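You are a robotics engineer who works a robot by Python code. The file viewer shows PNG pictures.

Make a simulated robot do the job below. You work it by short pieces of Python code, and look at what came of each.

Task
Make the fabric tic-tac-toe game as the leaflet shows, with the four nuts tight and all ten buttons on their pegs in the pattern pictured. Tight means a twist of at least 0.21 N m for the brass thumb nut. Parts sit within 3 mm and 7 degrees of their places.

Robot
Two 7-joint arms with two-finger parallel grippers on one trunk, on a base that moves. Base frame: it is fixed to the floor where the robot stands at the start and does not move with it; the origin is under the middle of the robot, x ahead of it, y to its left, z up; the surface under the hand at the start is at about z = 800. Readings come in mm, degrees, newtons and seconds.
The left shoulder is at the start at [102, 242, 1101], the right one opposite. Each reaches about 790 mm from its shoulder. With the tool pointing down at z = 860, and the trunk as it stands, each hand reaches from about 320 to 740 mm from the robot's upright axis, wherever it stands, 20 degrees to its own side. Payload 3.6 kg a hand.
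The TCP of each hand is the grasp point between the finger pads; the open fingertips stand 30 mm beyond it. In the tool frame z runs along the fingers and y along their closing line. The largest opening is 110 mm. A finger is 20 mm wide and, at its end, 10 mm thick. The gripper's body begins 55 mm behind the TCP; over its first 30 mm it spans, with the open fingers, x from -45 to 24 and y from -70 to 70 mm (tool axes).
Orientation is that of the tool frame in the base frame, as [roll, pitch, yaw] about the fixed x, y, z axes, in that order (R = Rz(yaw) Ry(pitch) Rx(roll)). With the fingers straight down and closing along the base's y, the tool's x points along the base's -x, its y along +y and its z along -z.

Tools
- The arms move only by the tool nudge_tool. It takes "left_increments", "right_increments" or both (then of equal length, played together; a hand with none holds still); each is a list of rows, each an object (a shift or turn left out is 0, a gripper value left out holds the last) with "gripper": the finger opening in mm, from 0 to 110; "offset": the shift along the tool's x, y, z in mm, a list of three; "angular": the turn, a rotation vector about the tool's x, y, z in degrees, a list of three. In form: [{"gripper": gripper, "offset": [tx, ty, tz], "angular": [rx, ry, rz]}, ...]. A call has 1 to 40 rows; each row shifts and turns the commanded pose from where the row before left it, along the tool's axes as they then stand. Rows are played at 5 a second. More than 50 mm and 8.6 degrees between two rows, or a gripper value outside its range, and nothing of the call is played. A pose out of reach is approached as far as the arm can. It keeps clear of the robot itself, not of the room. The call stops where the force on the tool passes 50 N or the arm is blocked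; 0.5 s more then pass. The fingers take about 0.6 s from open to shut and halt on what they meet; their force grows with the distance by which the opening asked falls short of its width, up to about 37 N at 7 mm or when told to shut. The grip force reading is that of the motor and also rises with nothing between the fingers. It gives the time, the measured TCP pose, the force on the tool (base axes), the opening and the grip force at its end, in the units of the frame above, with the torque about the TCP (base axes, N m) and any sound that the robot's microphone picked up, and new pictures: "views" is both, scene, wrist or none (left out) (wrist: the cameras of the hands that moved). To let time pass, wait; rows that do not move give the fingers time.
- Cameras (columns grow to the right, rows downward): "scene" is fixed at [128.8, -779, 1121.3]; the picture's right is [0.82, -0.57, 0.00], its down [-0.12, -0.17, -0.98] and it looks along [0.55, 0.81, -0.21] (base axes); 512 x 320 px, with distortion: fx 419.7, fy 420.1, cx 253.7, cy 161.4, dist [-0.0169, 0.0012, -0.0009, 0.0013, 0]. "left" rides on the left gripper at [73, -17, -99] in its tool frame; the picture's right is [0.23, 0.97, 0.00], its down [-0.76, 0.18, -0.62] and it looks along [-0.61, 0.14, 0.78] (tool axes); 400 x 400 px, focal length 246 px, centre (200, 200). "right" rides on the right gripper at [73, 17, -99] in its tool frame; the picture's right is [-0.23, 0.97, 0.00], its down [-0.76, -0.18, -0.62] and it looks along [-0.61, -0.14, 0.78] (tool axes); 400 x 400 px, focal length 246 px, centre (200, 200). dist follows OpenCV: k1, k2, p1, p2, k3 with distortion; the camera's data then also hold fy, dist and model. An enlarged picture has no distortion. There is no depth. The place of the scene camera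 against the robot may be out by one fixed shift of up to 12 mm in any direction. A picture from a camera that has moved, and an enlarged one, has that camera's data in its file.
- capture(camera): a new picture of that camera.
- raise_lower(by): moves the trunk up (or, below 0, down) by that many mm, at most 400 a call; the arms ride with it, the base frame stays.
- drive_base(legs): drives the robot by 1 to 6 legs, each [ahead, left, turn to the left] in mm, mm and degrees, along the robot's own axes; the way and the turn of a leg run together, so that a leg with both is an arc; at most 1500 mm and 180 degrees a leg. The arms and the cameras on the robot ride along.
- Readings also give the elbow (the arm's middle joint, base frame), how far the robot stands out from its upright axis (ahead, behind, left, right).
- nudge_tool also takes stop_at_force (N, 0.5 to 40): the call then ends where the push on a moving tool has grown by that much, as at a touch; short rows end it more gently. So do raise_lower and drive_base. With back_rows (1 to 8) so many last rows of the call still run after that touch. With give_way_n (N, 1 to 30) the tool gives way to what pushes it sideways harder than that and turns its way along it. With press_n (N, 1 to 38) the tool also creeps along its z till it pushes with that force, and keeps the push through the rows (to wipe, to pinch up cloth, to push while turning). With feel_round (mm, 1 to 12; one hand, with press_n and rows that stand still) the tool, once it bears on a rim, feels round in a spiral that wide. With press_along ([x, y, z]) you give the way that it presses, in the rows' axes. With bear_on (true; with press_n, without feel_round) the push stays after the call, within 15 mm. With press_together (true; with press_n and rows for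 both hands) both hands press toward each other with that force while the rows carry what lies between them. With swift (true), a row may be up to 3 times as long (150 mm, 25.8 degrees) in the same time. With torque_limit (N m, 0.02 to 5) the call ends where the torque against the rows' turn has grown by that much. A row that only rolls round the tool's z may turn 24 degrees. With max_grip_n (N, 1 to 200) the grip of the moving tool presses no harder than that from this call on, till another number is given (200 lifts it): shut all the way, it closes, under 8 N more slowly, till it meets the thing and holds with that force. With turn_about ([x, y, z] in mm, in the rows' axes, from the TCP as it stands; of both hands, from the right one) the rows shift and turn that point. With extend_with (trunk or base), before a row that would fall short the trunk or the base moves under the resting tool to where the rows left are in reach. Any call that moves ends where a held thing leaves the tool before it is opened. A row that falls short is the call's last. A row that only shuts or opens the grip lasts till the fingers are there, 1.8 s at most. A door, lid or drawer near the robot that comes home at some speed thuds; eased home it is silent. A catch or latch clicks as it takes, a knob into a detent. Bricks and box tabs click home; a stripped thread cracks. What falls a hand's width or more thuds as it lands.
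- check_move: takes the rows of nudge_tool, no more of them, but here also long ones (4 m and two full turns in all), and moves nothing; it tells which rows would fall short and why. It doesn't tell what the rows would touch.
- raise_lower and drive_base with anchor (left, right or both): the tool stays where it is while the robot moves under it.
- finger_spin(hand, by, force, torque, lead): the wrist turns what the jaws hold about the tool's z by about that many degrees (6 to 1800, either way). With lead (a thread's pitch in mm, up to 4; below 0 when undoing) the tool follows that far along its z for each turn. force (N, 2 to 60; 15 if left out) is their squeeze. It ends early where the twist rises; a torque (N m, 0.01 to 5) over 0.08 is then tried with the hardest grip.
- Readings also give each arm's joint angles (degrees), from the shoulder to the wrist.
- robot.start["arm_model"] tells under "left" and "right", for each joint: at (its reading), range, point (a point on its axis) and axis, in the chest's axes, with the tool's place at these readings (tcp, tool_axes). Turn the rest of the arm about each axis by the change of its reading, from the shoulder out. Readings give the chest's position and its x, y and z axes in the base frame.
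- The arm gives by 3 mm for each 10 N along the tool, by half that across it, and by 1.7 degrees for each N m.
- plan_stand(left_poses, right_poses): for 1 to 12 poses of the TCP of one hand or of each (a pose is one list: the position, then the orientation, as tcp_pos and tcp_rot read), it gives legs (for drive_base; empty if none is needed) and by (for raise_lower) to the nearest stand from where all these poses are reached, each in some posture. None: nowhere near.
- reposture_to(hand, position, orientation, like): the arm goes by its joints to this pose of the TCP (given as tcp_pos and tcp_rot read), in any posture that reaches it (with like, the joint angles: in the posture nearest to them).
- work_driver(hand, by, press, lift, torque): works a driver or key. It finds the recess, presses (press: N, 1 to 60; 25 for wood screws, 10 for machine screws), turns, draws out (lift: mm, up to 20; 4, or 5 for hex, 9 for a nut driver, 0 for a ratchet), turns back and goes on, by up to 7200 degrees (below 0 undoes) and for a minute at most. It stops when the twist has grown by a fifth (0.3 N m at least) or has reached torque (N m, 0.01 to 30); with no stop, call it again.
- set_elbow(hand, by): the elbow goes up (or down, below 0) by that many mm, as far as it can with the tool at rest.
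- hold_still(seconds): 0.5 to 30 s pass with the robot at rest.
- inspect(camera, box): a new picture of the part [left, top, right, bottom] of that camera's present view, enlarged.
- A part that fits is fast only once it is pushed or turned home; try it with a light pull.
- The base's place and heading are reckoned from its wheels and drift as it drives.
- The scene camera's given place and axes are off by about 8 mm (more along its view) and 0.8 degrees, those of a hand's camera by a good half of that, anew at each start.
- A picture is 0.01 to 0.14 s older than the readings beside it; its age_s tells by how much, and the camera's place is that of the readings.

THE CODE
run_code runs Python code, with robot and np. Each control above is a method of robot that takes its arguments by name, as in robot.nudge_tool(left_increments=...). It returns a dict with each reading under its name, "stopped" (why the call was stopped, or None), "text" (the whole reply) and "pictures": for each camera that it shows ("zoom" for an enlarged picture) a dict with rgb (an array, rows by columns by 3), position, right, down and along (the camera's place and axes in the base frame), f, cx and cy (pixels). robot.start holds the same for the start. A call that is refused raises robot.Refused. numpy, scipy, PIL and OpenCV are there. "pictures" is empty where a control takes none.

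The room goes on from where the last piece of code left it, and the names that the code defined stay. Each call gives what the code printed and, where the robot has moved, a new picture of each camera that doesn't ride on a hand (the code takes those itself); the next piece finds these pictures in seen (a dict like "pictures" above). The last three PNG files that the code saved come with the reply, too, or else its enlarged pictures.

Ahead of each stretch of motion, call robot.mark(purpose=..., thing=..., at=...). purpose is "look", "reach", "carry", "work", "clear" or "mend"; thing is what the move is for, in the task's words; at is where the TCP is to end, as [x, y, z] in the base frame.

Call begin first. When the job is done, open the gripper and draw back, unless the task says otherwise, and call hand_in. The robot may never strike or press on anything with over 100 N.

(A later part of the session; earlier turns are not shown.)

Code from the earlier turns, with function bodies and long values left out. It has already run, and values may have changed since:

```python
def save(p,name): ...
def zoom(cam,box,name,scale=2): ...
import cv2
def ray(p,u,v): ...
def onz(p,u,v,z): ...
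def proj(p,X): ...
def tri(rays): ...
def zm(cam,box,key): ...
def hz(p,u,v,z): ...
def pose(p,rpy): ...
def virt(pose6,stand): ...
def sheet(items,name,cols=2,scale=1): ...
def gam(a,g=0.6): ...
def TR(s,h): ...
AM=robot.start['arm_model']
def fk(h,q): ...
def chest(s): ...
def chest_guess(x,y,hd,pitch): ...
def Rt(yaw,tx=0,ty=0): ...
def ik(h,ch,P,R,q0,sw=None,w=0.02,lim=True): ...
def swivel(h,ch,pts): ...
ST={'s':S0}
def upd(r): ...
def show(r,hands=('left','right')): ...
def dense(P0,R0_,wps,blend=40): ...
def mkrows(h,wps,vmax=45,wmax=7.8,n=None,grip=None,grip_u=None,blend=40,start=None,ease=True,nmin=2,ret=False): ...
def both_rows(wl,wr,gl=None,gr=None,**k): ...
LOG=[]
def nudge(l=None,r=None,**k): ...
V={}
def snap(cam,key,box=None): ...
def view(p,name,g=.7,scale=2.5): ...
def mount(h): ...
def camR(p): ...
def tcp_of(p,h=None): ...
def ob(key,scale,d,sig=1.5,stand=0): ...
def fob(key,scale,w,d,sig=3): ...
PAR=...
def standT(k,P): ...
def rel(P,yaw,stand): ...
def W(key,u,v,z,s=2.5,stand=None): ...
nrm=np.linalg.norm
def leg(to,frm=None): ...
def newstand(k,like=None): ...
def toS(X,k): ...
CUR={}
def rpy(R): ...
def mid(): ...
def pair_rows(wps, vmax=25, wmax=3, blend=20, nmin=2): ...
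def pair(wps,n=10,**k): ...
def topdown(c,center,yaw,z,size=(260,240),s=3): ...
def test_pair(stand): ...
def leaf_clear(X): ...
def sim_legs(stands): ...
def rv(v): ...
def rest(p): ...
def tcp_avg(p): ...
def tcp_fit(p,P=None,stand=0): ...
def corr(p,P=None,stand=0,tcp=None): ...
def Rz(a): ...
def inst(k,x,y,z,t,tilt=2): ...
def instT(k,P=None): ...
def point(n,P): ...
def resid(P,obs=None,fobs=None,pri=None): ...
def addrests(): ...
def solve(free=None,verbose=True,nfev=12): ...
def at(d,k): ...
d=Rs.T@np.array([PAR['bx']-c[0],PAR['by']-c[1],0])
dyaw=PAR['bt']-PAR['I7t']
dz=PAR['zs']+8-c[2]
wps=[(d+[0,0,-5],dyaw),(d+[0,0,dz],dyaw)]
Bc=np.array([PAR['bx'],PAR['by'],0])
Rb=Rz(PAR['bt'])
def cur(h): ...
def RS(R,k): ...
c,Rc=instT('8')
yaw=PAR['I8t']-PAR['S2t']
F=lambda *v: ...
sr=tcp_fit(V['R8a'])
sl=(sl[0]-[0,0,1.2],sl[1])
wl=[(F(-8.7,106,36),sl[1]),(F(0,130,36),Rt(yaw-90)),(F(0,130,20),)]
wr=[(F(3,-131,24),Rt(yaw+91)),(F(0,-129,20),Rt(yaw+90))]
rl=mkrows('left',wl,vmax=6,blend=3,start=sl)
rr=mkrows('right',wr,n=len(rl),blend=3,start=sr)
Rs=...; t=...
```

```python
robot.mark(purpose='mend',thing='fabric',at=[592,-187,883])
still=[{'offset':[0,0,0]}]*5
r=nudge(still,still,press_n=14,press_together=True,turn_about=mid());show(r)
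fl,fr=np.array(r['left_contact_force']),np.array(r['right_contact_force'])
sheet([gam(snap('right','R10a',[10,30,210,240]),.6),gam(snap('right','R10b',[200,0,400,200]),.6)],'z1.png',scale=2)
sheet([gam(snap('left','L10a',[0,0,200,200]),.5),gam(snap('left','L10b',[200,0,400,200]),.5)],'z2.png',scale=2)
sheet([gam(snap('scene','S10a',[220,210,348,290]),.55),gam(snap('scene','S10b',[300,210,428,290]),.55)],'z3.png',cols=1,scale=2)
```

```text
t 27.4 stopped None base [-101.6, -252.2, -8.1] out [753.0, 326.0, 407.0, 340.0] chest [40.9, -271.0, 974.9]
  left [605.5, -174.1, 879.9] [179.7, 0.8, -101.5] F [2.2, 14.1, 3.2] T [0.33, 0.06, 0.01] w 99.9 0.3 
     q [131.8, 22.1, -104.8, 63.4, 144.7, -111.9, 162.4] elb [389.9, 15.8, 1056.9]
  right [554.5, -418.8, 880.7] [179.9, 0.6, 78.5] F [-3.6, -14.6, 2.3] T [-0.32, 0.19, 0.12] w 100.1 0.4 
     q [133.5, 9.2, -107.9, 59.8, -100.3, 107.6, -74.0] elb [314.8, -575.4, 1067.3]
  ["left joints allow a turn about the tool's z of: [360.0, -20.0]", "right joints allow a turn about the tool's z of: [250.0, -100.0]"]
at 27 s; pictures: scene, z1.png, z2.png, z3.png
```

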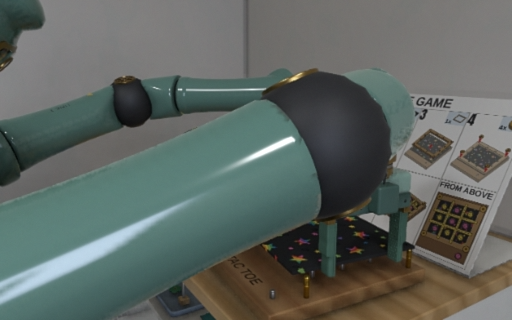

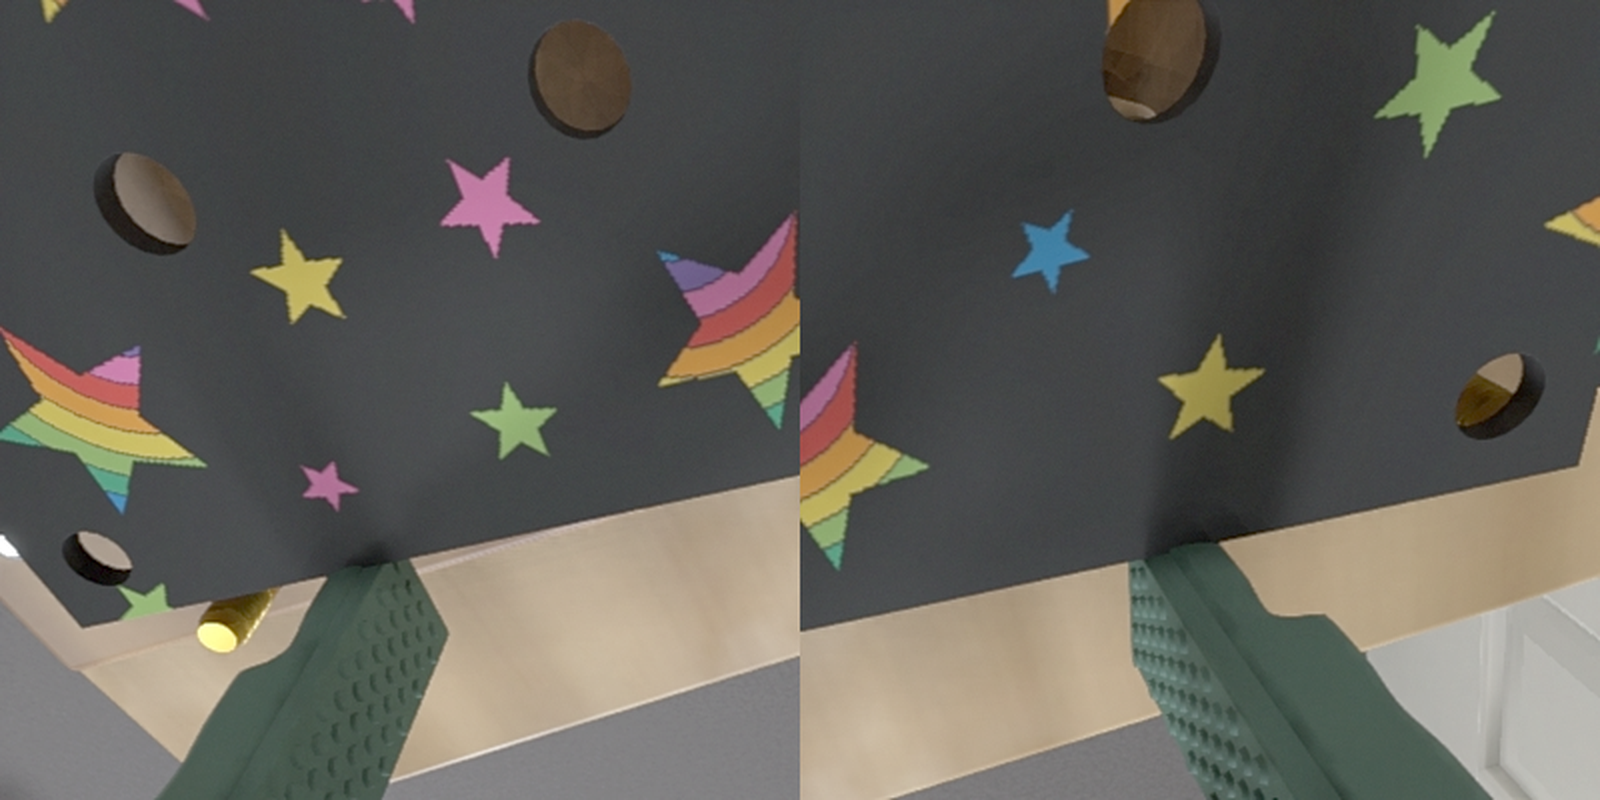

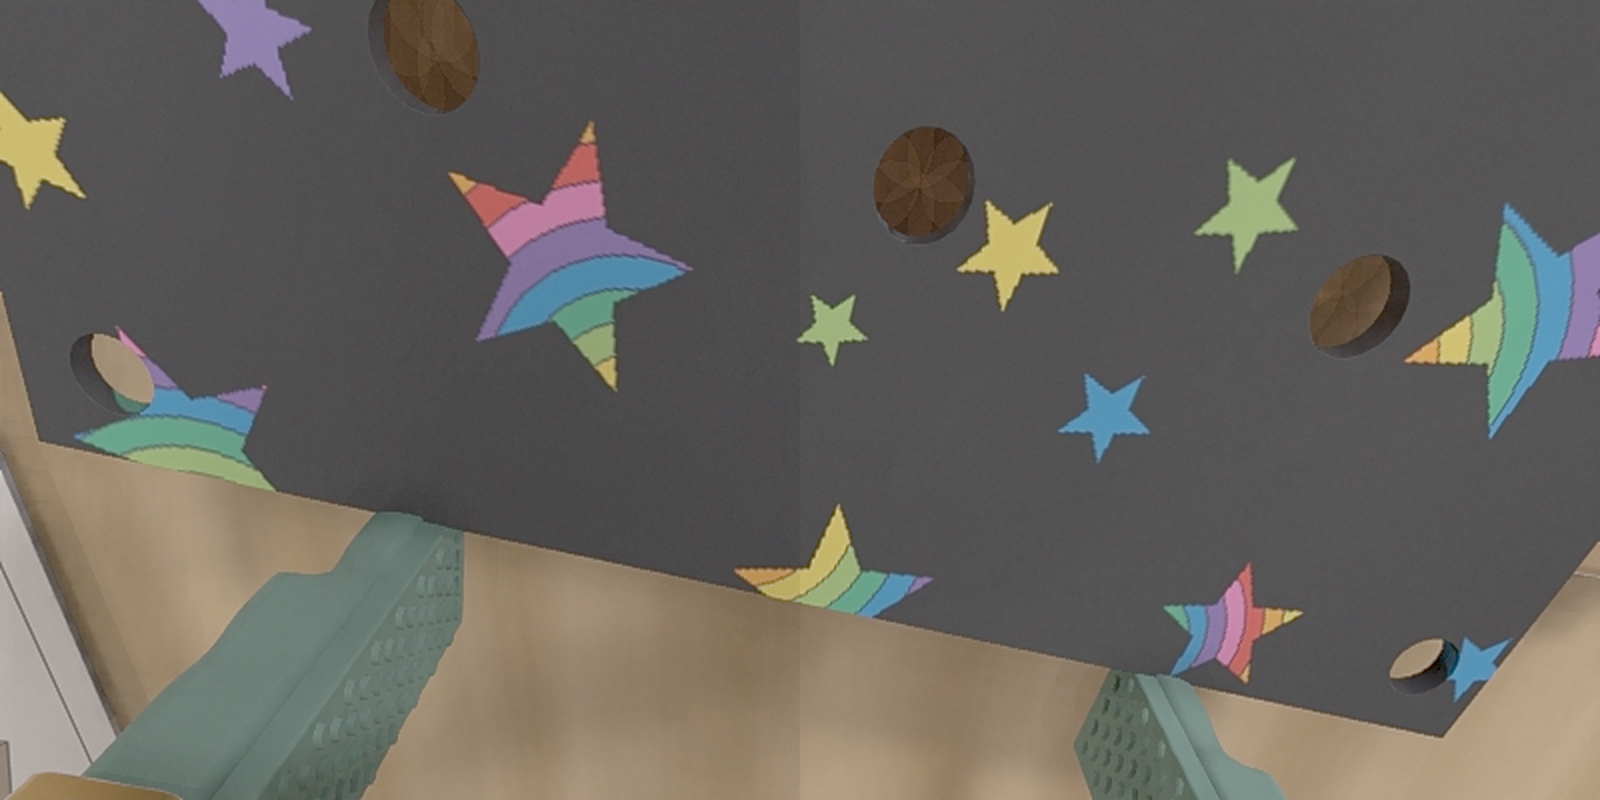

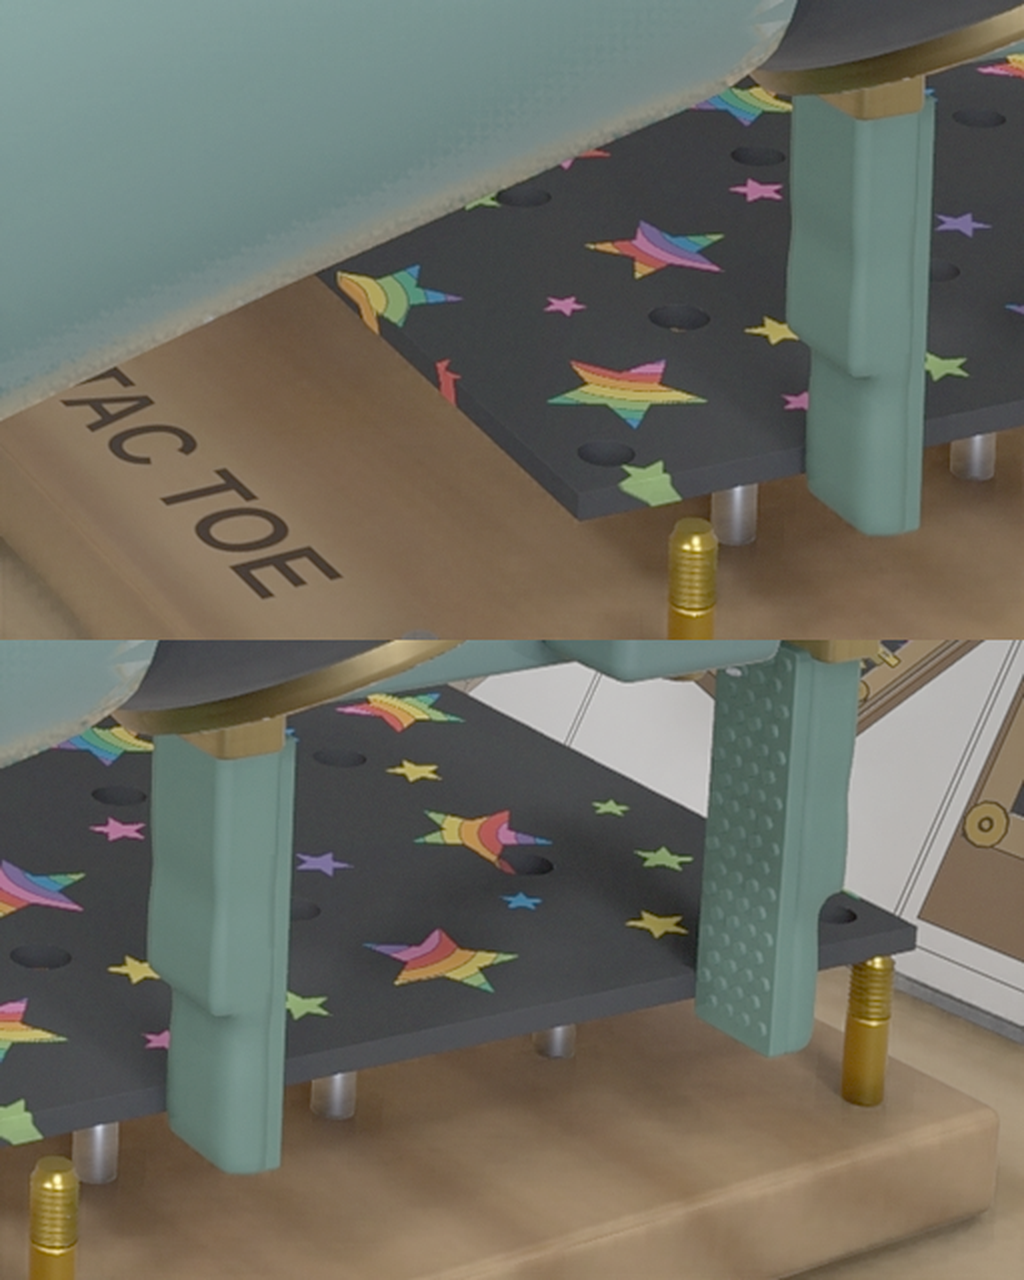

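```python
d=np.array([PAR['bx']-PAR['I8x']-.8,PAR['by']-PAR['I8y']-.2,0]);dyaw=PAR['bt']-PAR['I8t'];print(d,dyaw)
wps=[([0,0,4],0),(d+[0,0,4],dyaw)]
r=pair(wps,n=14,vmax=2.2,wmax=.7,blend=1.5)
def six(k):
    sheet([gam(snap('right','R%da'%k,[10,20,210,220]),.55),gam(snap('right','R%db'%k,[200,0,400,200]),.55)],'z1.png',scale=2)
    sheet([gam(snap('left','L%da'%k,[0,0,200,200]),.45),gam(snap('left','L%db'%k,[200,0,400,200]),.45)],'z2.png',scale=2)
    sheet([gam(snap('scene','S%da'%k,[220,210,348,290]),.55),gam(snap('scene','S%db'%k,[300,210,428,290]),.55)],'z3.png',cols=1,scale=2)
six(11)
```

```text
[ -4.6 -12.7   0. ] 4.223107381468756
t 29.9 stopped None base [-101.6, -252.2, -8.1] out [744.0, 326.0, 410.0, 346.0] chest [40.3, -269.8, 974.4]
  left [592.4, -185.5, 883.0] [-179.9, 0.5, -97.3] F [3.4, 13.7, -0.1] T [0.31, 0.03, 0.0] w 99.9 0.1 
     q [133.3, 22.5, -105.9, 67.4, 145.3, -110.0, 168.8] elb [388.8, 15.8, 1062.6]
  right [559.6, -432.1, 882.9] [179.8, 0.6, 82.6] F [-1.9, -14.6, 0.3] T [-0.31, 0.06, 0.2] w 100.1 0.5 
     q [133.9, 10.2, -108.6, 58.9, -100.1, 107.8, -80.2] elb [311.4, -582.3, 1069.2]
  ["left joints allow a turn about the tool's z of: [360.0, -20.0]", "right joints allow a turn about the tool's z of: [260.0, -90.0]"]
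[ 592.3 -185.4  882.1] [179.98, 0.52, -97.25]
[ 560.2 -432.4  883.1] [179.85, 0.7, 82.49]
249.09814953224483
at 30 s; pictures: scene, z1.png, z2.png, z3.png
```

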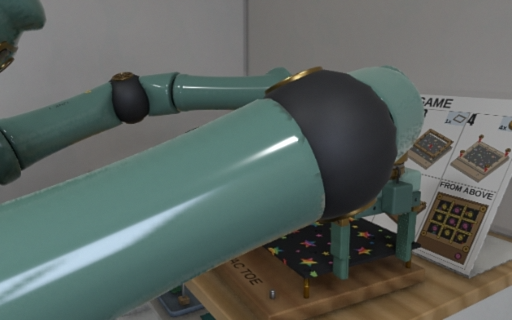

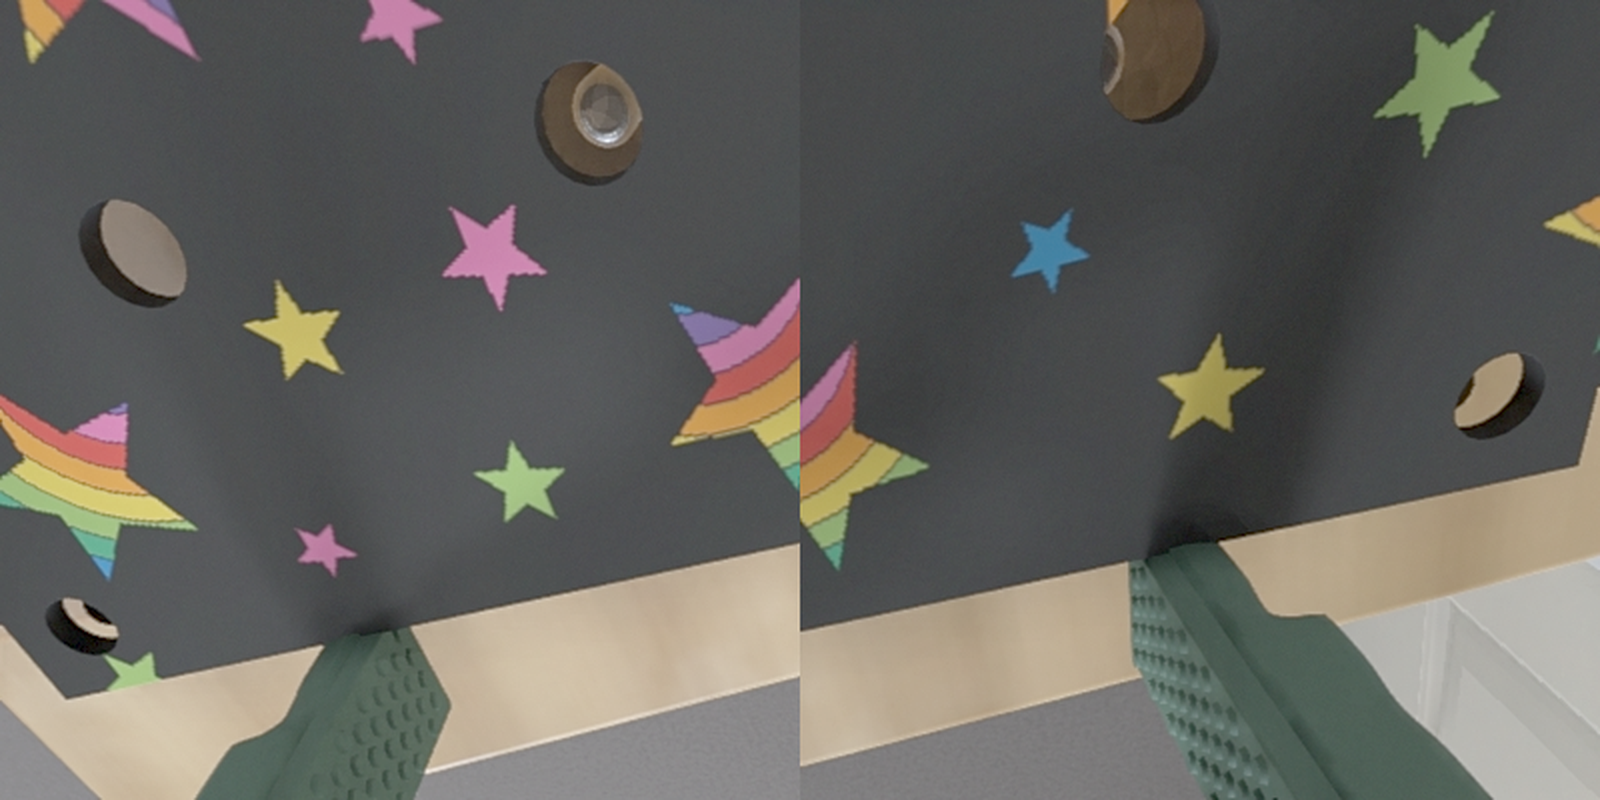

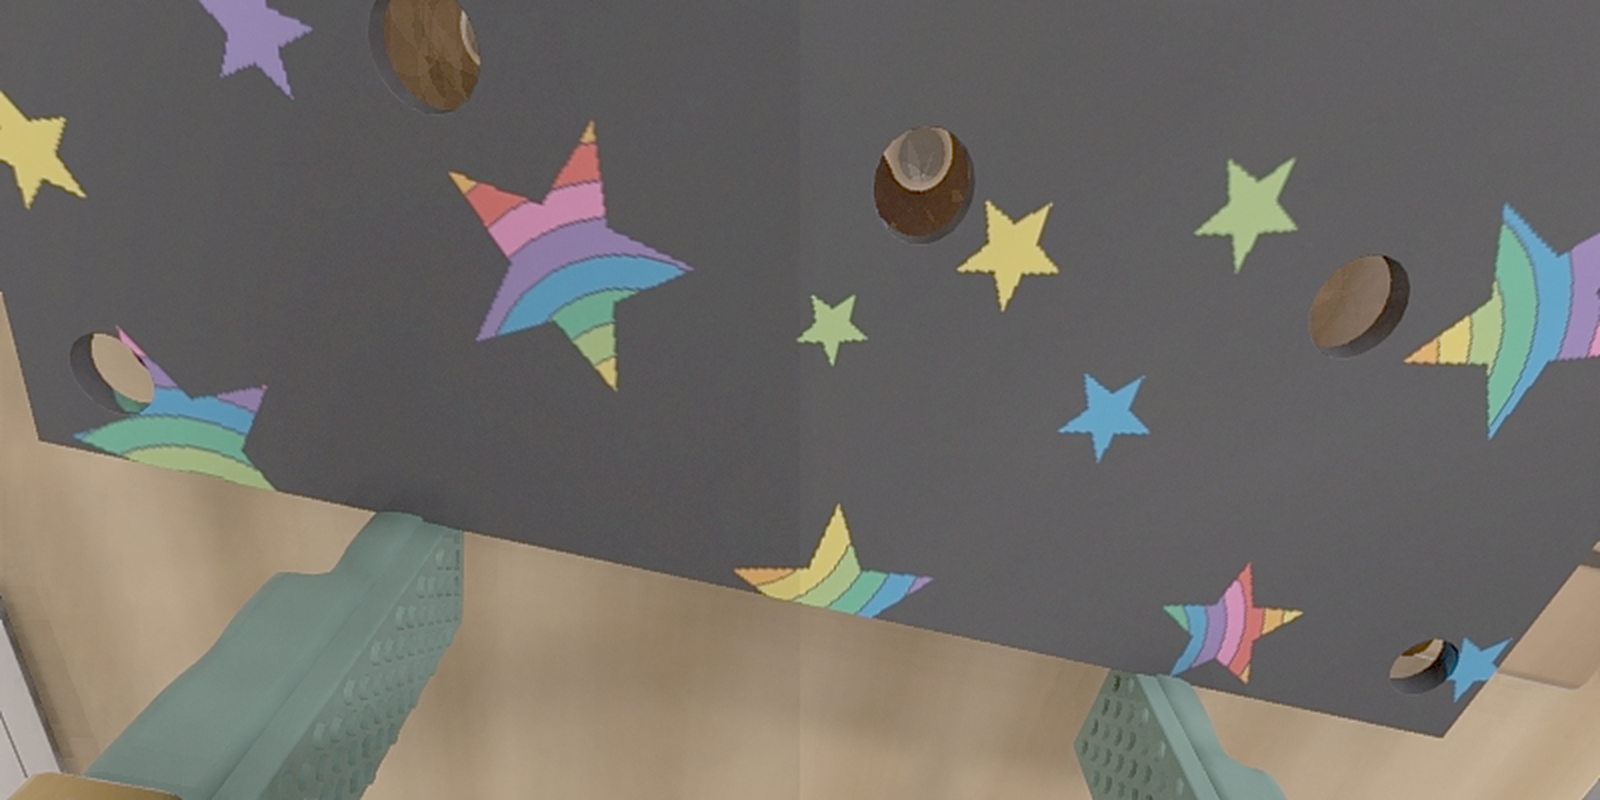

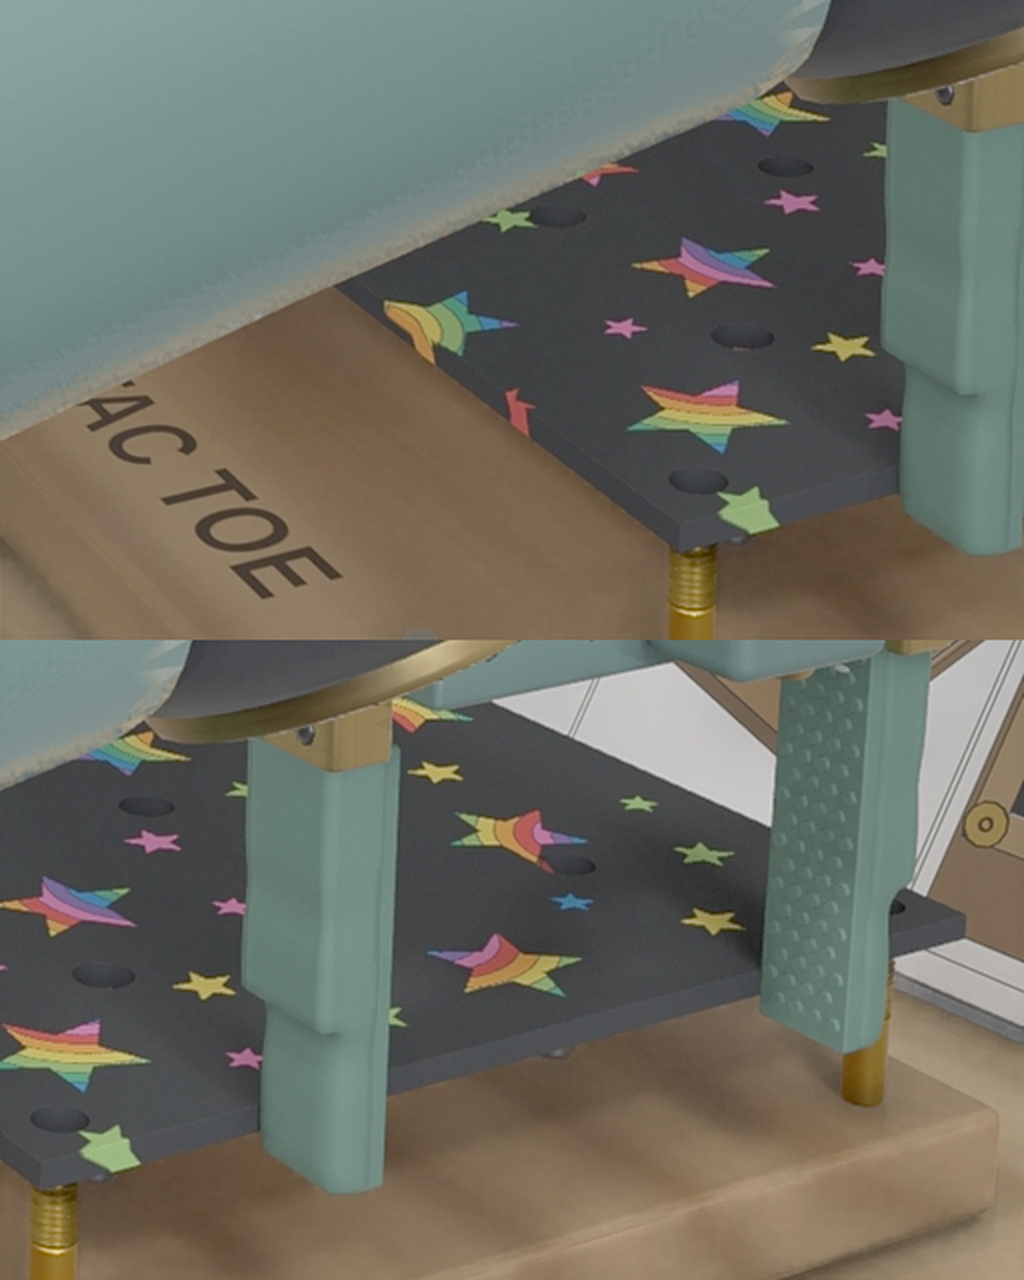

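```python
inst('11',575.5,-310,863,-7.6)
ob('R11a',2,{**at(dict(gNR=(133,253),gMR=(590,122),hNR=(82,626),cNR=(66,699)),'11'),'pMR':(604,109)},1.2,stand=2)
ob('R11b',2,at(dict(hFR=(700,395),cFR=(779,465)),'11'),1.2,stand=2)
ob('L11a',2,at(dict(hFL=(112,373),cFL=(39,440)),'11'),1.5,stand=2)
ob('L11b',2,{**at(dict(gML=(124,185),gNL=(559,306),hNL=(624,666),cNL=(643,738)),'11'),'pML':(124,152)},1.2,stand=2)
ob('S11a',2,at(dict(hNR=(698,481),cNR=(680,522),gNR=(743,336),gNM=(558,216),gMM=(785,167)),'11'),1.2)
ob('S11b',2,at(dict(cFR=(965,274),gFR=(567,226)),'11'),1.2)
solve(verbose=False)
def offs(k):
    Bc=np.array([PAR['bx'],PAR['by'],PAR['zs']]);Rb=Rz(PAR['bt']);c,Rc=instT(k)
    print('in board',np.round(Rb.T@(c-Bc),2).tolist(),'yaw',round(PAR['I'+k+'t']-PAR['bt'],2),'tilt',round(PAR['I'+k+'a'],2),round(PAR['I'+k+'b'],2))
offs('11')
```

```text
rms 0.46993264048116357 []
in board [1.54, 1.21, 7.29] yaw 0.01 tilt -0.15 -0.24
at 30 s; pictures: none, as the robot has not moved
```

```python
robot.mark(purpose='carry',thing='fabric',at=[591,-187,858])
d=Rz(PAR['bt'])@[-1.5,-1.2,0]
rl,rr=pair_rows([(d,0),(d+[0,0,-7],0),(d+[0,0,-24.5],0)],vmax=2.6,blend=.7)
r=nudge(rl,rr,press_n=14,press_together=True,turn_about=mid(),stop_at_force=8);show(r)
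a=snap('left','L12');b=snap('right','R12');sheet([gam(a,.6),gam(b,.7)],'z1.png',scale=2)
view(snap('scene','S12',[220,200,428,310]),'z2.png',.6,2)
```

```text
t 32.7 stopped None base [-101.6, -252.2, -8.1] out [743.0, 326.0, 414.0, 353.0] chest [40.3, -269.8, 974.4]
  left [589.9, -187.7, 857.5] [-179.9, 0.5, -97.4] F [1.5, 14.8, -0.8] T [0.33, -0.1, -0.12] w 99.9 0.1 
     q [130.9, 23.2, -106.0, 69.6, 141.9, -106.7, 168.4] elb [392.4, 22.2, 1051.2]
  right [557.8, -433.8, 859.6] [179.8, 0.6, 82.5] F [-0.8, -13.8, -0.3] T [-0.34, 0.11, 0.1] w 100.1 0.7 
     q [131.6, 11.5, -108.4, 61.8, -100.8, 104.8, -77.0] elb [310.8, -589.3, 1056.2]
  ["left joints allow a turn about the tool's z of: [360.0, -20.0]", "right joints allow a turn about the tool's z of: [250.0, -90.0]"]
at 33 s; pictures: scene, z1.png, z2.png
```

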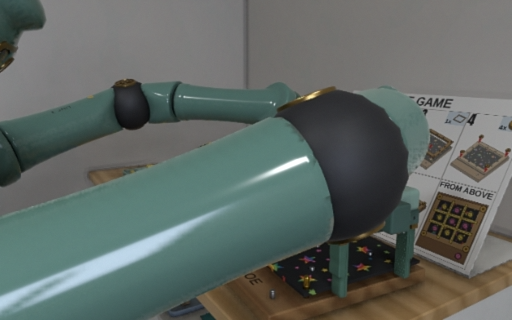

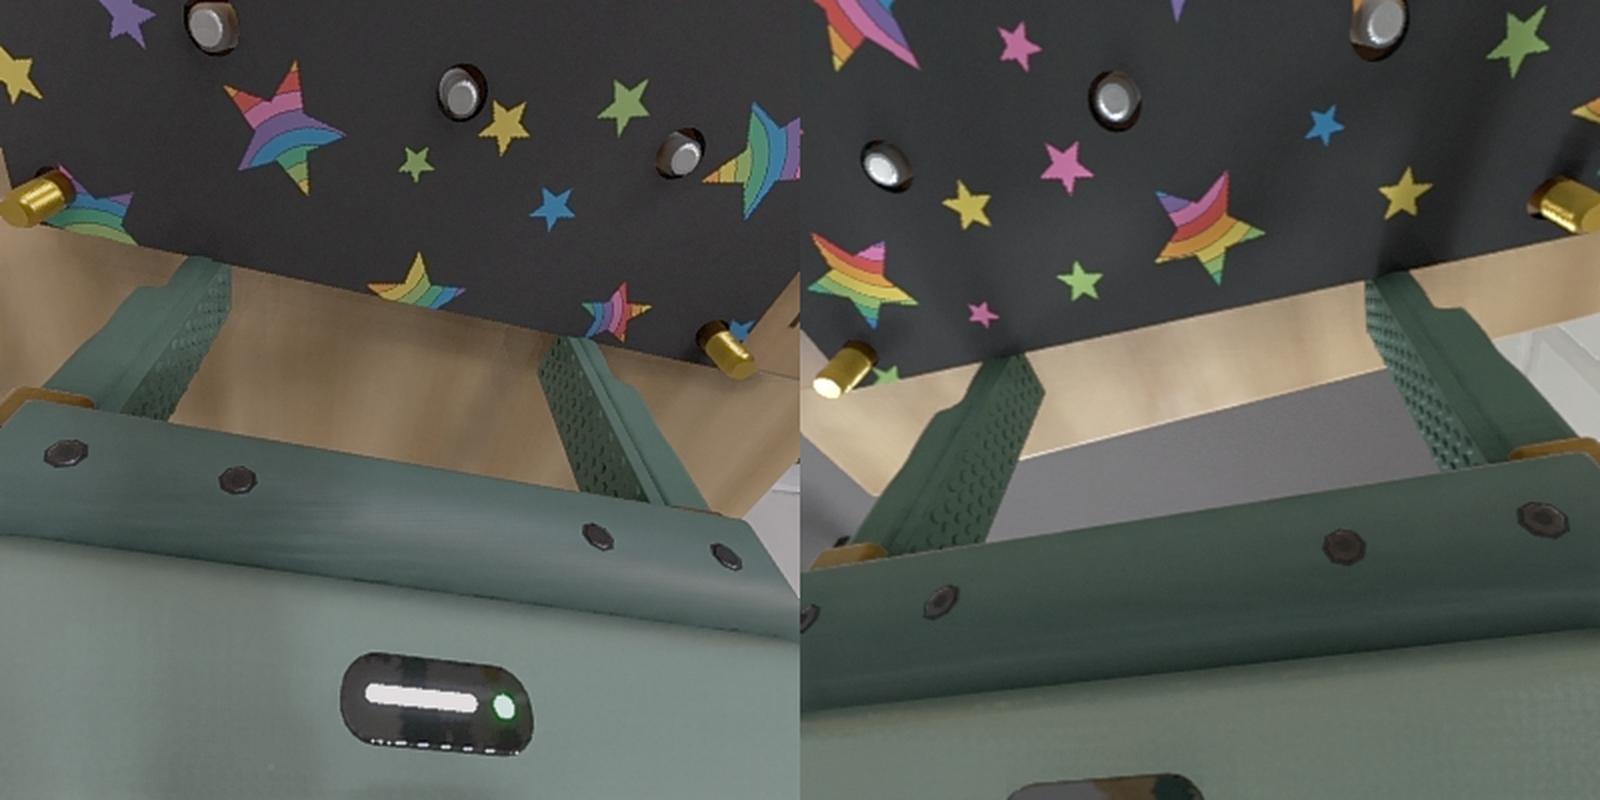

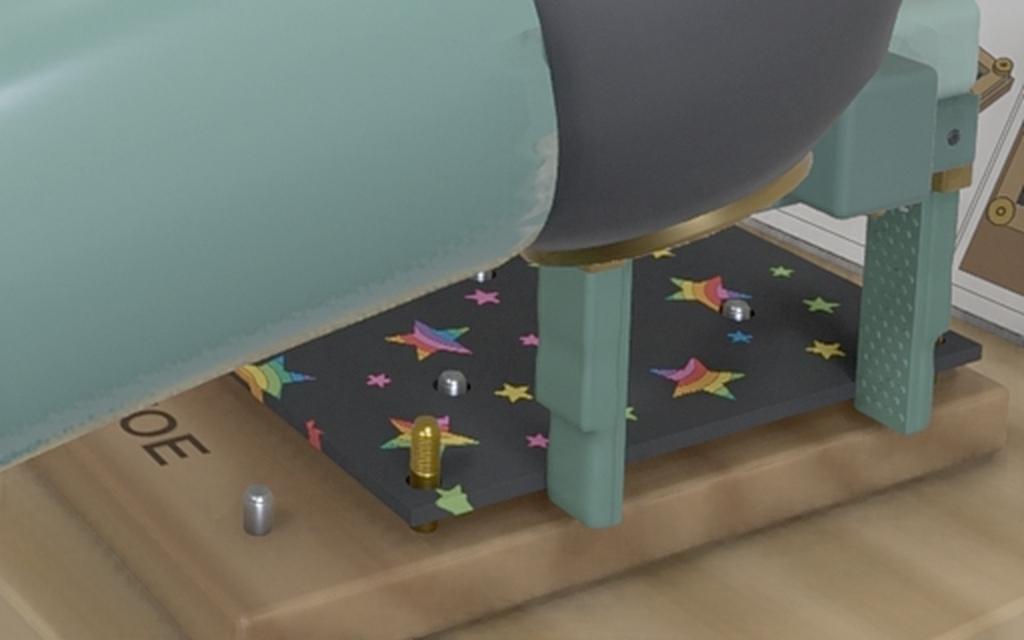

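```python
def chest_at(x,y,hd,by):
    f=-by/130;cx=83.2+58.3*f;z=1105.6-129.8*f;p=13.3+9.7*f
    return np.array([x,y,z])+Rz(hd)@[cx,0,0],Rz(hd)@rv([0,p,0])
def fkf(h,q):
    m=AM[h];R=np.eye(3);t=np.zeros(3);pts=[];axs=[]
    for i in range(7):
        p=np.array(m['point'][i]);a=np.array(m['axis'][i]);a=a/nrm(a)
        pts.append(R@p+t);axs.append(R@a);Ri=rv(a*(q[i]-m['at'][i]));t=R@(p-Ri@p)+t;R=R@Ri
    return R@np.array(m['tcp'])+t,R@np.array(m['tool_axes']).T,pts
fk=fkf
Bp=lambda i,j,z: np.array([PAR['bx'],PAR['by'],z])+Rz(PAR['bt'])@[i,j,0]
TG={'frame':([812,207,842],176),'frame put':(Bp(-20,103,865),172),'N4':([898,347,842],-94),'N3':([752,350,842],-94),'N1':([590,128,842],-170),'N2':([668,10,842],180),
'sFR':(Bp(91,-103,885),130),'sNR':(Bp(-91,-103,885),110),'sNL':(Bp(-91,103,885),110),'sFL':(Bp(91,103,885),130),'p10':([433,-377,875],110),
'A':([527,349,842],-94),'A put':(Bp(27,0,865),82),'B':([802,285,842],174),'C':([681,317,842],-94),'D':([731,435,842],183),'C put':(Bp(0,31,865),172),'Y1':([546,226,848],-150),'P1':([537,78,848],180),'Y5':([591,440,848],-130)}
def table(stand,by,sw=15):
    ch=chest_at(*stand,by);print(stand,by,'shoulder',ch[0]+ch[1]@[19,242,0])
    for n,(P,y) in TG.items():
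        q,e,E,s=ik('left',ch,P,Rt(y),np.array([135,25,-102,70,145,-115,60.]),sw=sw,lim=False,w=.001)
        print('  %-10s'%n,q,'err',round(e),'elbow',E)
table((145,-60,-30),-70)
```

```text
(145, -60, -30) -70 shoulder [ 380.8   83.3 1029.7]
  frame      [ 20.5 100.8 -12.5  95.1 128.3 -94.2  57. ] err 0 elbow [ 557.9  336.  1083. ]
  frame put  [ 125.6   29.1 -103.1  121.3  128.6  -93.8  139.6] err 0 elbow [ 683.3   54.7 1107.5]
  N4         [ 130.8   75.7 -125.7   42.4  135.7 -102.   112. ] err 0 elbow [ 614.8  290.3 1051.9]
  N3         [ 78.5 111.6 -72.5  92.6 128.7 -94.6 126.1] err 0 elbow [ 468.3  379.3 1081.7]
  N1         [ 72.5 114.6 -61.5 149.8 119.4 -89.7 104.9] err 0 elbow [ 460.5  376.8 1103.7]
  N2         [ 155.1   71.4 -141.9  132.4  122.4  -90.7  110.8] err 0 elbow [ 609.8  285.6 1098.8]
  sFR        [ 118.3  -10.8 -100.5   44.9  139.6 -107.    68.7] err 0 elbow [ 595.4 -141.  1075.9]
  sNR        [ 122.2  -10.7  -95.9   81.3  135.9 -101.    81.8] err 0 elbow [ 591.9 -138.6 1098.3]
  sNL        [127.3  23.8 -97.5 130.2 132.  -94.8  92.5] err 0 elbow [ 675.4   27.9 1122.1]
  sFL        [ 126.3   31.1 -105.   100.8  134.1  -98.3   76.7] err 0 elbow [ 683.8   66.4 1108.7]
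  p10        [122.1 -10.5 -95.5  90.5 133.6 -98.6  89.6] err 0 elbow [ 592.7 -137.8 1098.1]
  A          [273.4  38.1 -89.9 251.5  70.8  92.7 234.1] err 0 elbow [ 245.4  356.9 1098.2]
  A put      [ 121.5   12.6 -101.5   93.2  131.9  -97.1   39.9] err 0 elbow [ 664.3  -34.6 1094.3]
  B          [ 53.9 102.7 -47.   89.6 129.2 -94.9  42.8] err 0 elbow [ 525.6  356.3 1080.2]
  C          [  85.4  122.6  -79.1  112.9  250.5 -267.7  259. ] err 0 elbow [ 407.1  389.  1091.3]
  D          [  85.1  114.4  -80.2   80.3  252.3 -263.9  149.6] err 0 elbow [ 449.2  385.3 1075.1]
  C put      [ 122.8   17.3 -101.5  104.5  130.5  -95.7  135.7] err 0 elbow [ 672.1   -9.7 1099.9]
  Y1         [  89.3  140.7  -81.2  148.8  248.1 -269.9  222.1] err 0 elbow [ 309.7  378.  1107.3]
  P1         [ 52.  108.3 -36.7 161.4 119.6 -89.4 116.7] err 0 elbow [ 509.7  356.9 1110.6]
  Y5         [  92.4  139.4  -88.4  104.3  251.6 -266.2  196. ] err 0 elbow [ 312.3  382.5 1090.7]
at 33 s; pictures: none, as the robot has not moved
```

```python
def table(stand,by,names,sws=(-20,10,35)):
    ch=chest_at(*stand,by);sh=ch[0]+ch[1]@[19,242,0];print(stand,by,'shoulder',sh)
    for n in names:
        P,y=TG[n];s_='  %-9s d=%d'%(n,nrm(np.array(P)+[0,0,190]-sh))
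        for sw in sws:
            q,e,E,s=ik('left',ch,P,Rt(y),np.array([125,30,-95,70,135,-110,90.]),sw=sw,lim=True,w=.002)
            s_+=' | %s e%d z%d'%(np.round(q).astype(int).tolist(),e+abs(s-sw),E[2])
        print(s_)
table((152,-22,-18),-70,['frame','frame put','N4','N3','sFL','sNL'])
table((135,-160,-16),-70,['N1','N2','sFR','sNR','A','A put','B','C','D','C put'])
```

```text
(152, -22, -18) -70 shoulder [ 352.9  167.2 1029.7]
  frame     d=460 | [79, 62, -49, 92, 125, -133, 86] e0 z964 | [126, 65, -113, 92, 128, -100, 69] e0 z1064 | [148, 56, -147, 91, 135, -81, 57] e5 z1129
  frame put d=431 | [96, 3, -73, 100, 133, -138, 156] e0 z971 | [118, 5, -95, 100, 130, -101, 135] e0 z1079 | [136, 1, -113, 100, 138, -77, 119] e0 z1163
  N4        d=573 | [95, 57, -60, 47, 114, -122, 133] e0 z999 | [116, 58, -106, 47, 132, -104, 124] e0 z1046 | [130, 53, -140, 47, 150, -91, 115] e0 z1083
  N3        d=438 | [29, 76, 4, 98, 127, -134, 160] e0 z960 | [163, 87, -147, 97, 127, -107, 147] e10 z1042 | [160, 83, -147, 94, 129, -105, 145] e39 z1057
  sFL       d=508 | [101, 2, -70, 76, 128, -136, 90] e0 z998 | [119, 4, -96, 76, 135, -106, 73] e0 z1081 | [133, 0, -117, 76, 146, -86, 58] e0 z1146
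  sNL       d=394 | [97, -1, -72, 110, 141, -143, 112] e0 z977 | [120, 2, -91, 110, 133, -103, 87] e0 z1093 | [140, -1, -107, 110, 138, -77, 70] e0 z1184
(135, -160, -16) -70 shoulder [ 329.2   36.1 1029.7]
  N1        d=276 | [170, 107, -142, 137, 136, -135, 113] e4 z951 | [62, 103, -49, 137, 123, -97, 92] e0 z1077 | [26, 122, -26, 137, 120, -67, 78] e0 z1184
  N2        d=339 | [70, 62, -44, 123, 135, -139, 121] e0 z946 | [132, 67, -117, 123, 124, -97, 98] e0 z1074 | [155, 57, -147, 122, 125, -77, 88] e9 z1147
  sFR       d=564 | [104, -15, -71, 53, 121, -130, 78] e0 z1016 | [117, -14, -95, 53, 136, -109, 67] e0 z1071 | [128, -17, -115, 53, 152, -94, 56] e0 z1114
  sNR       d=460 | [99, -15, -74, 92, 134, -139, 103] e0 z987 | [120, -12, -91, 92, 134, -104, 82] e0 z1087 | [137, -14, -105, 92, 143, -82, 66] e0 z1164
  A         d=370 | [134, 129, -98, 115, 132, -137, 140] e0 z949 | [95, 129, -85, 115, 125, -98, 118] e0 z1072 | [64, 132, -76, 115, 129, -71, 103] e0 z1167
  A put     d=444 | [97, 7, -72, 96, 131, -137, 56] e0 z973 | [118, 9, -96, 96, 130, -102, 36] e0 z1078 | [135, 4, -116, 96, 139, -78, 20] e0 z1159
  B         d=534 | [75, 71, -41, 66, 118, -127, 44] e0 z983 | [129, 74, -118, 66, 130, -102, 32] e0 z1055 | [145, 68, -147, 64, 140, -92, 24] e12 z1089
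  C         d=450 | [169, 106, -135, 95, 126, -133, 144] e0 z962 | [70, 102, -59, 95, 127, -99, 127] e0 z1065 | [28, 114, -36, 95, 136, -76, 112] e0 z1145
  D         d=566 | [55, 80, -18, 51, 115, -123, 26] e0 z995 | [150, 83, -140, 51, 131, -104, 17] e0 z1048 | [143, 76, -147, 41, 145, -102, 9] e22 z1061
  C put     d=403 | [95, 12, -71, 107, 135, -139, 153] e0 z967 | [119, 15, -96, 107, 130, -101, 130] e0 z1082 | [138, 10, -116, 107, 135, -75, 114] e0 z1171
at 33 s; pictures: none, as the robot has not moved
```

```python
SA=(152,-22,-18)
tl,Rl=cur('left');tr,Rr=cur('right');Z1=np.array([0,0,1.])
relsteps=[{'offset':[-4,0,0]},{'offset':[-5,0,-2]},{'offset':[-2,0,-14]}]
sl=(tl+Rl@[-11+2,0,-16],Rl);sr=(tr+Rr@[-11+2,0,-16],Rr)
hl=rel([800,207,870],176,SA);b=ST['s']['robot x, y, heading']
park=np.array([b[0],b[1],0])+Rz(b[2])@[200,-330,600]
wl=[(sl[0]+[-5,10,45],Rt(-102)),(hl[0],hl[1])]
wr=[(sr[0]+[-15,-10,40],Rr),(np.array([260,-520,890]),Rt(100)),(park,Rt(130))]
n=len(mkrows('right',wr,start=sr,blend=[25,150]));print(n,hl[0],park)
rl=relsteps+mkrows('left',wl,start=sl,n=n,grip=46,grip_u=1.05,blend=25);rr=relsteps+mkrows('right',wr,start=sr,n=n,blend=[25,150])
print(robot.check_move(left_increments=rl,right_increments=rr)['text'])
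ch=chest(ST['s']);q=np.array(ST['s']['right_joint angles'])
for P,R in mkrows('right',wr,start=sr,n=n,blend=[25,150],ret=True)[1]:
    q,e,E,s=ik('right',ch,P,R,q);print(P,q,round(e,1),E)
```

```text
17 [497.4  84.8 870. ] [  49.9 -607.1  600. ]
right hand would fall short: row 12, 13, 14, 15, 16, 17, 18, 19, 20 (row 12: joint 4 at its end (1 is at the shoulder); short by 29.0 mm and 3.0 degrees; the last pose is in reach with the trunk moved by 50.0 mm; with extend_with the robot looks for a place from which the rows are in reach)
[ 548.7 -448.4  897.5] [ 136.1   13.6 -108.7   62.8 -100.   108.8  -80.3] 0.0 [ 302.5 -599.2 1078.7]
[ 515.1 -459.3  913.1] [ 139.5   20.2 -107.5   74.6  -99.9  109.1  -77. ] 0.0 [ 283.7 -631.6 1093.2]
[ 472.5 -469.4  909.2] [ 141.1   27.7 -106.2   88.7 -100.2  107.6  -72.2] 0.0 [ 262.7 -667.7 1095.2]
[ 429.9 -479.6  905.4] [ 142.6   34.4 -105.1  100.9 -100.4  106.8  -68.8] 0.0 [ 240.7 -697.7 1094.4]
[ 387.3 -489.7  901.3] [ 144.    40.7 -104.3  111.8 -100.3  106.5  -66.3] 0.0 [ 217.7 -723.5 1091.3]
[ 345.5 -500.3  893.2] [ 145.    46.8 -103.7  122.  -100.3  106.1  -64.2] 0.0 [ 194.1 -746.5 1084.6]
[ 305.1 -511.2  879.6] [ 145.5   52.9 -103.6  131.6 -100.7  105.4  -62.7] 0.0 [ 170.2 -767.  1073.7]
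[ 267.3 -522.4  860.3] [ 145.2   59.  -104.4  140.6 -102.2  104.3  -61.8] 0.0 [ 145.8 -785.  1058.8]
[ 232.7 -533.6  835.6] [ 157.1   60.4 -122.1  144.   -96.8   95.1  -65.6] 16.0 [ 122.  -787.8 1077.4]
[ 202.  -544.6  806.2] [ 170.    55.5 -146.1  144.   -89.    80.6  -72.9] 39.4 [ 110.7 -774.9 1112.6]
[ 175.2 -555.1  773. ] [ 161.5   63.6 -147.   144.   -97.8   84.4  -80.1] 56.4 [ 102.8 -798.5 1064.7]
[ 150.2 -565.5  738.4] [ 151.8   74.3 -147.   144.  -109.1   88.1  -88.5] 66.7 [  72.9 -818.  1009.9]
[ 125.1 -575.9  703.8] [ 142.3   86.9 -147.   144.  -121.1   89.8  -99.1] 70.1 [  19.  -824.9  961.6]
[ 100.  -586.3  669.2] [ 132.5   99.7 -147.   144.  -132.6   86.8 -109.9] 66.1 [ -47.7 -814.8  931.7]
[  75.  -596.7  634.6] [ 119.7  107.9 -147.   144.  -143.2   74.9 -113.6] 53.9 [ -96.6 -799.2  933.5]
[  57.4 -604.   610.4] [ 107.6  106.9 -147.   144.  -154.2   63.1 -105.3] 40.3 [ -97.1 -800.5  950. ]
[  49.9 -607.1  600. ] [ 102.2  104.9 -147.   144.  -161.2   59.3  -98.9] 33.3 [ -88.3 -804.2  955.4]
at 33 s; pictures: scene
```

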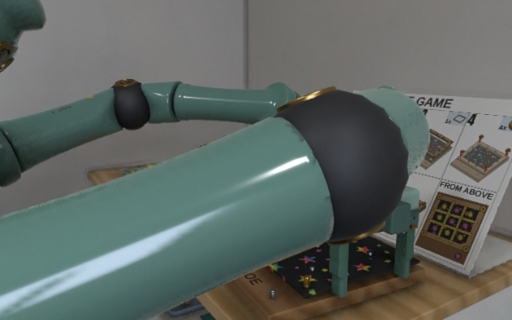

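```python
park=np.array([b[0],b[1],0])+Rz(b[2])@[210,-340,470]
wr=[(sr[0]+[-15,-15,38],Rr),(np.array([400,-680,850]),Rt(85)),(np.array([290,-690,560]),Rt(100)),(park,Rt(115))]
bl=[25,130,130]
n=len(mkrows('right',wr,start=sr,blend=bl,vmax=49));print(n,hl[0],park)
rl=relsteps+mkrows('left',wl,start=sl,n=n,grip=46,grip_u=1.05,blend=25);rr=relsteps+mkrows('right',wr,start=sr,n=n,blend=bl,vmax=49)
print(robot.check_move(left_increments=rl,right_increments=rr)['text'])
q=np.array(ST['s']['right_joint angles'])
for P,R in mkrows('right',wr,start=sr,n=n,blend=bl,ret=True)[1]:
    q,e,E,s=ik('right',ch,P,R,q);print(P,q,round(e,1),E)
```

```text
19 [497.4  84.8 870. ] [  58.4 -618.4  470. ]
right hand would fall short: row 20, 21, 22 (row 20: joint 5 at its end (1 is at the shoulder); short by 34.0 mm and 2.0 degrees; another posture of the arm reaches the last pose; with extend_with the robot looks for a place from which the rows are in reach)
[ 547.9 -452.1  898.2] [ 136.3   14.2 -108.8   63.3 -100.   108.8  -80.4] 0.0 [ 301.3 -602.2 1079.4]
[ 523.1 -487.5  905.1] [ 138.8   22.5 -108.9   73.3 -100.4  108.5  -79.2] 0.0 [ 280.4 -643.9 1087.4]
[ 498.2 -526.4  893.9] [ 139.6   31.2 -109.7   82.8 -101.5  106.8  -78.3] 0.0 [ 256.8 -685.2 1083.2]
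[ 473.3 -565.4  882.8] [ 140.7   39.5 -111.2   90.2 -102.9  105.7  -79. ] 0.0 [ 229.4 -720.6 1076.6]
[ 448.  -603.3  869.2] [ 141.7   47.4 -113.2   96.4 -104.6  104.9  -80.9] 0.0 [ 199.3 -750.8 1067. ]
[ 422.3 -636.5  847.1] [ 141.8   55.  -115.4  101.9 -107.   103.3  -82.4] 0.0 [ 168.9 -775.7 1052.1]
[ 397.3 -661.9  815.7] [ 140.6   61.8 -117.7  106.8 -109.8  100.4  -83.5] 0.0 [ 141.3 -794.2 1033.2]
[ 374.9 -677.5  776.9] [ 137.8   67.1 -120.1  110.9 -112.7   95.8  -84.8] 0.0 [ 119.8 -806.  1014. ]
[ 356.  -683.9  733.8] [ 133.5   70.3 -122.4  113.8 -115.5   89.7  -84.2] 0.0 [ 106.9 -812.1  996.8]
[ 339.1 -685.5  689.4] [ 128.1   71.8 -124.6  115.3 -118.3   82.5  -82.3] 0.0 [ 101.2 -814.8  982. ]
[ 320.2 -686.2  645.8] [ 122.5   72.5 -126.9  115.9 -121.4   75.   -80.2] 0.0 [  98.  -816.   968.4]
[ 295.1 -683.8  605.5] [ 116.8   73.  -129.3  116.8 -125.7   68.1  -77.1] 0.0 [  93.8 -816.7  955.6]
[ 263.7 -678.2  570.3] [ 111.2   73.7 -131.7  118.4 -131.7   62.   -72.9] 0.0 [  88.  -817.3  943.7]
[ 226.8 -669.4  541.7] [ 105.4   74.3 -134.   120.6 -139.9   57.4  -67.3] 0.0 [  80.6 -817.8  932.8]
[ 186.2 -657.8  519.9] [  99.3   75.  -135.9  123.2 -150.2   54.6  -60.7] 0.0 [  72.1 -818.   922.5]
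[ 143.6 -644.7  503.1] [  92.3   75.2 -137.4  125.5 -162.2   53.4  -53.6] 0.0 [  64.4 -817.3  911.7]
[ 101.  -631.6  486.6] [   4.    76.3  -47.   125.1 -164.    60.9  -77.5] 9.0 [ -31.6 -804.8  870.8]
[  71.2 -622.3  475. ] [ -20.4   67.9  -22.5  123.8 -164.    61.   -90.6] 16.6 [ -85.5 -783.7  855.8]
[  58.4 -618.4  470. ] [ -26.7   63.3  -16.   123.2 -164.    60.7  -96.8] 19.3 [-109.9 -770.2  850.4]
at 33 s; pictures: scene
```

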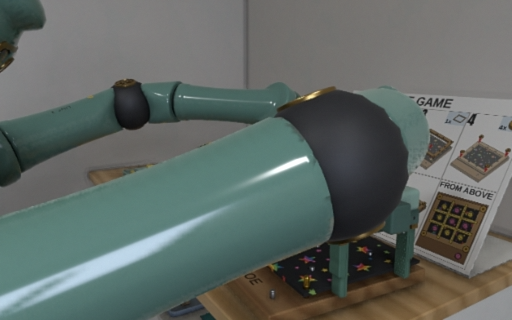

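```python
for pr_ in [(230,-480,540),(230,-520,560),(200,-520,560),(240,-450,500),(230,-560,600)]:
    park=np.array([b[0],b[1],0])+Rz(b[2])@pr_
    wr=[(sr[0]+[-15,-15,38],Rr),(np.array([380,-700,850]),Rt(85)),(park,Rt(85))];bl=[25,160]
    n=len(mkrows('right',wr,start=sr,blend=bl,vmax=49))
    rr=relsteps+mkrows('right',wr,start=sr,n=n,blend=bl,vmax=49)
    q=np.array(ST['s']['right_joint angles']);mx=0
    for P,R in mkrows('right',wr,start=sr,n=n,blend=bl,ret=True)[1]:
        q,e,E,s=ik('right',ch,P,R,q);mx=max(mx,q[3])
    print(pr_,n,robot.check_move(right_increments=rr)['text'][:130],q,mx,Rz(-b[2])@(E-[b[0],b[1],0]))
```

```text
(230, -480, 540) 18 every row is in reach [ 119.6  120.  -147.   121.5 -142.    59.   -92.5] 131.609872613297 [  20.8 -517.   926.7]
(230, -520, 560) 18 every row is in reach [ 130.   132.1 -139.9  117.6 -141.    75.5 -117. ] 128.9238216216014 [ -21.1 -482.8  889.2]
(200, -520, 560) 18 every row is in reach [ 128.2  138.2 -138.   118.6 -141.8   75.6 -122. ] 131.33221600576266 [ -47.  -461.1  889.1]
(240, -450, 500) 18 every row is in reach [  98.8   94.1 -147.   118.7 -153.7   38.1  -48.1] 131.10615017693598 [ 147.2 -551.6  944.8]
(230, -560, 600) 18 every row is in reach [ 131.4  135.2 -128.9  114.8 -138.7   86.8 -130.9] 126.48945954512395 [ -29.8 -474.8  885.4]
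at 33 s; pictures: scene
```

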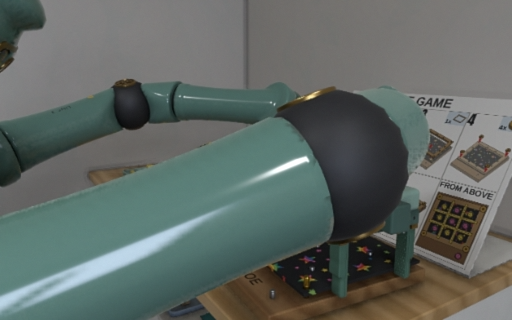

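```python
ims=[]
for k,s_ in (('R7',2),('R9',2),('R0',0),('R1',0)):
    c=corr(V[k],stand=s_);im=gam(V[k],.7).copy()
    for z in range(0,1100,50):
        X=np.array([129,-779,z])
        if (X-c['position'])@c['along']>0:
            u,v=proj(c,X);cv2.circle(im,(int(u),int(v)),1,(255,0,0),-1)
    ims.append(im)
sheet(ims,'z1.png',scale=1.5)
```

```text
at 33 s; pictures: z1.png
```

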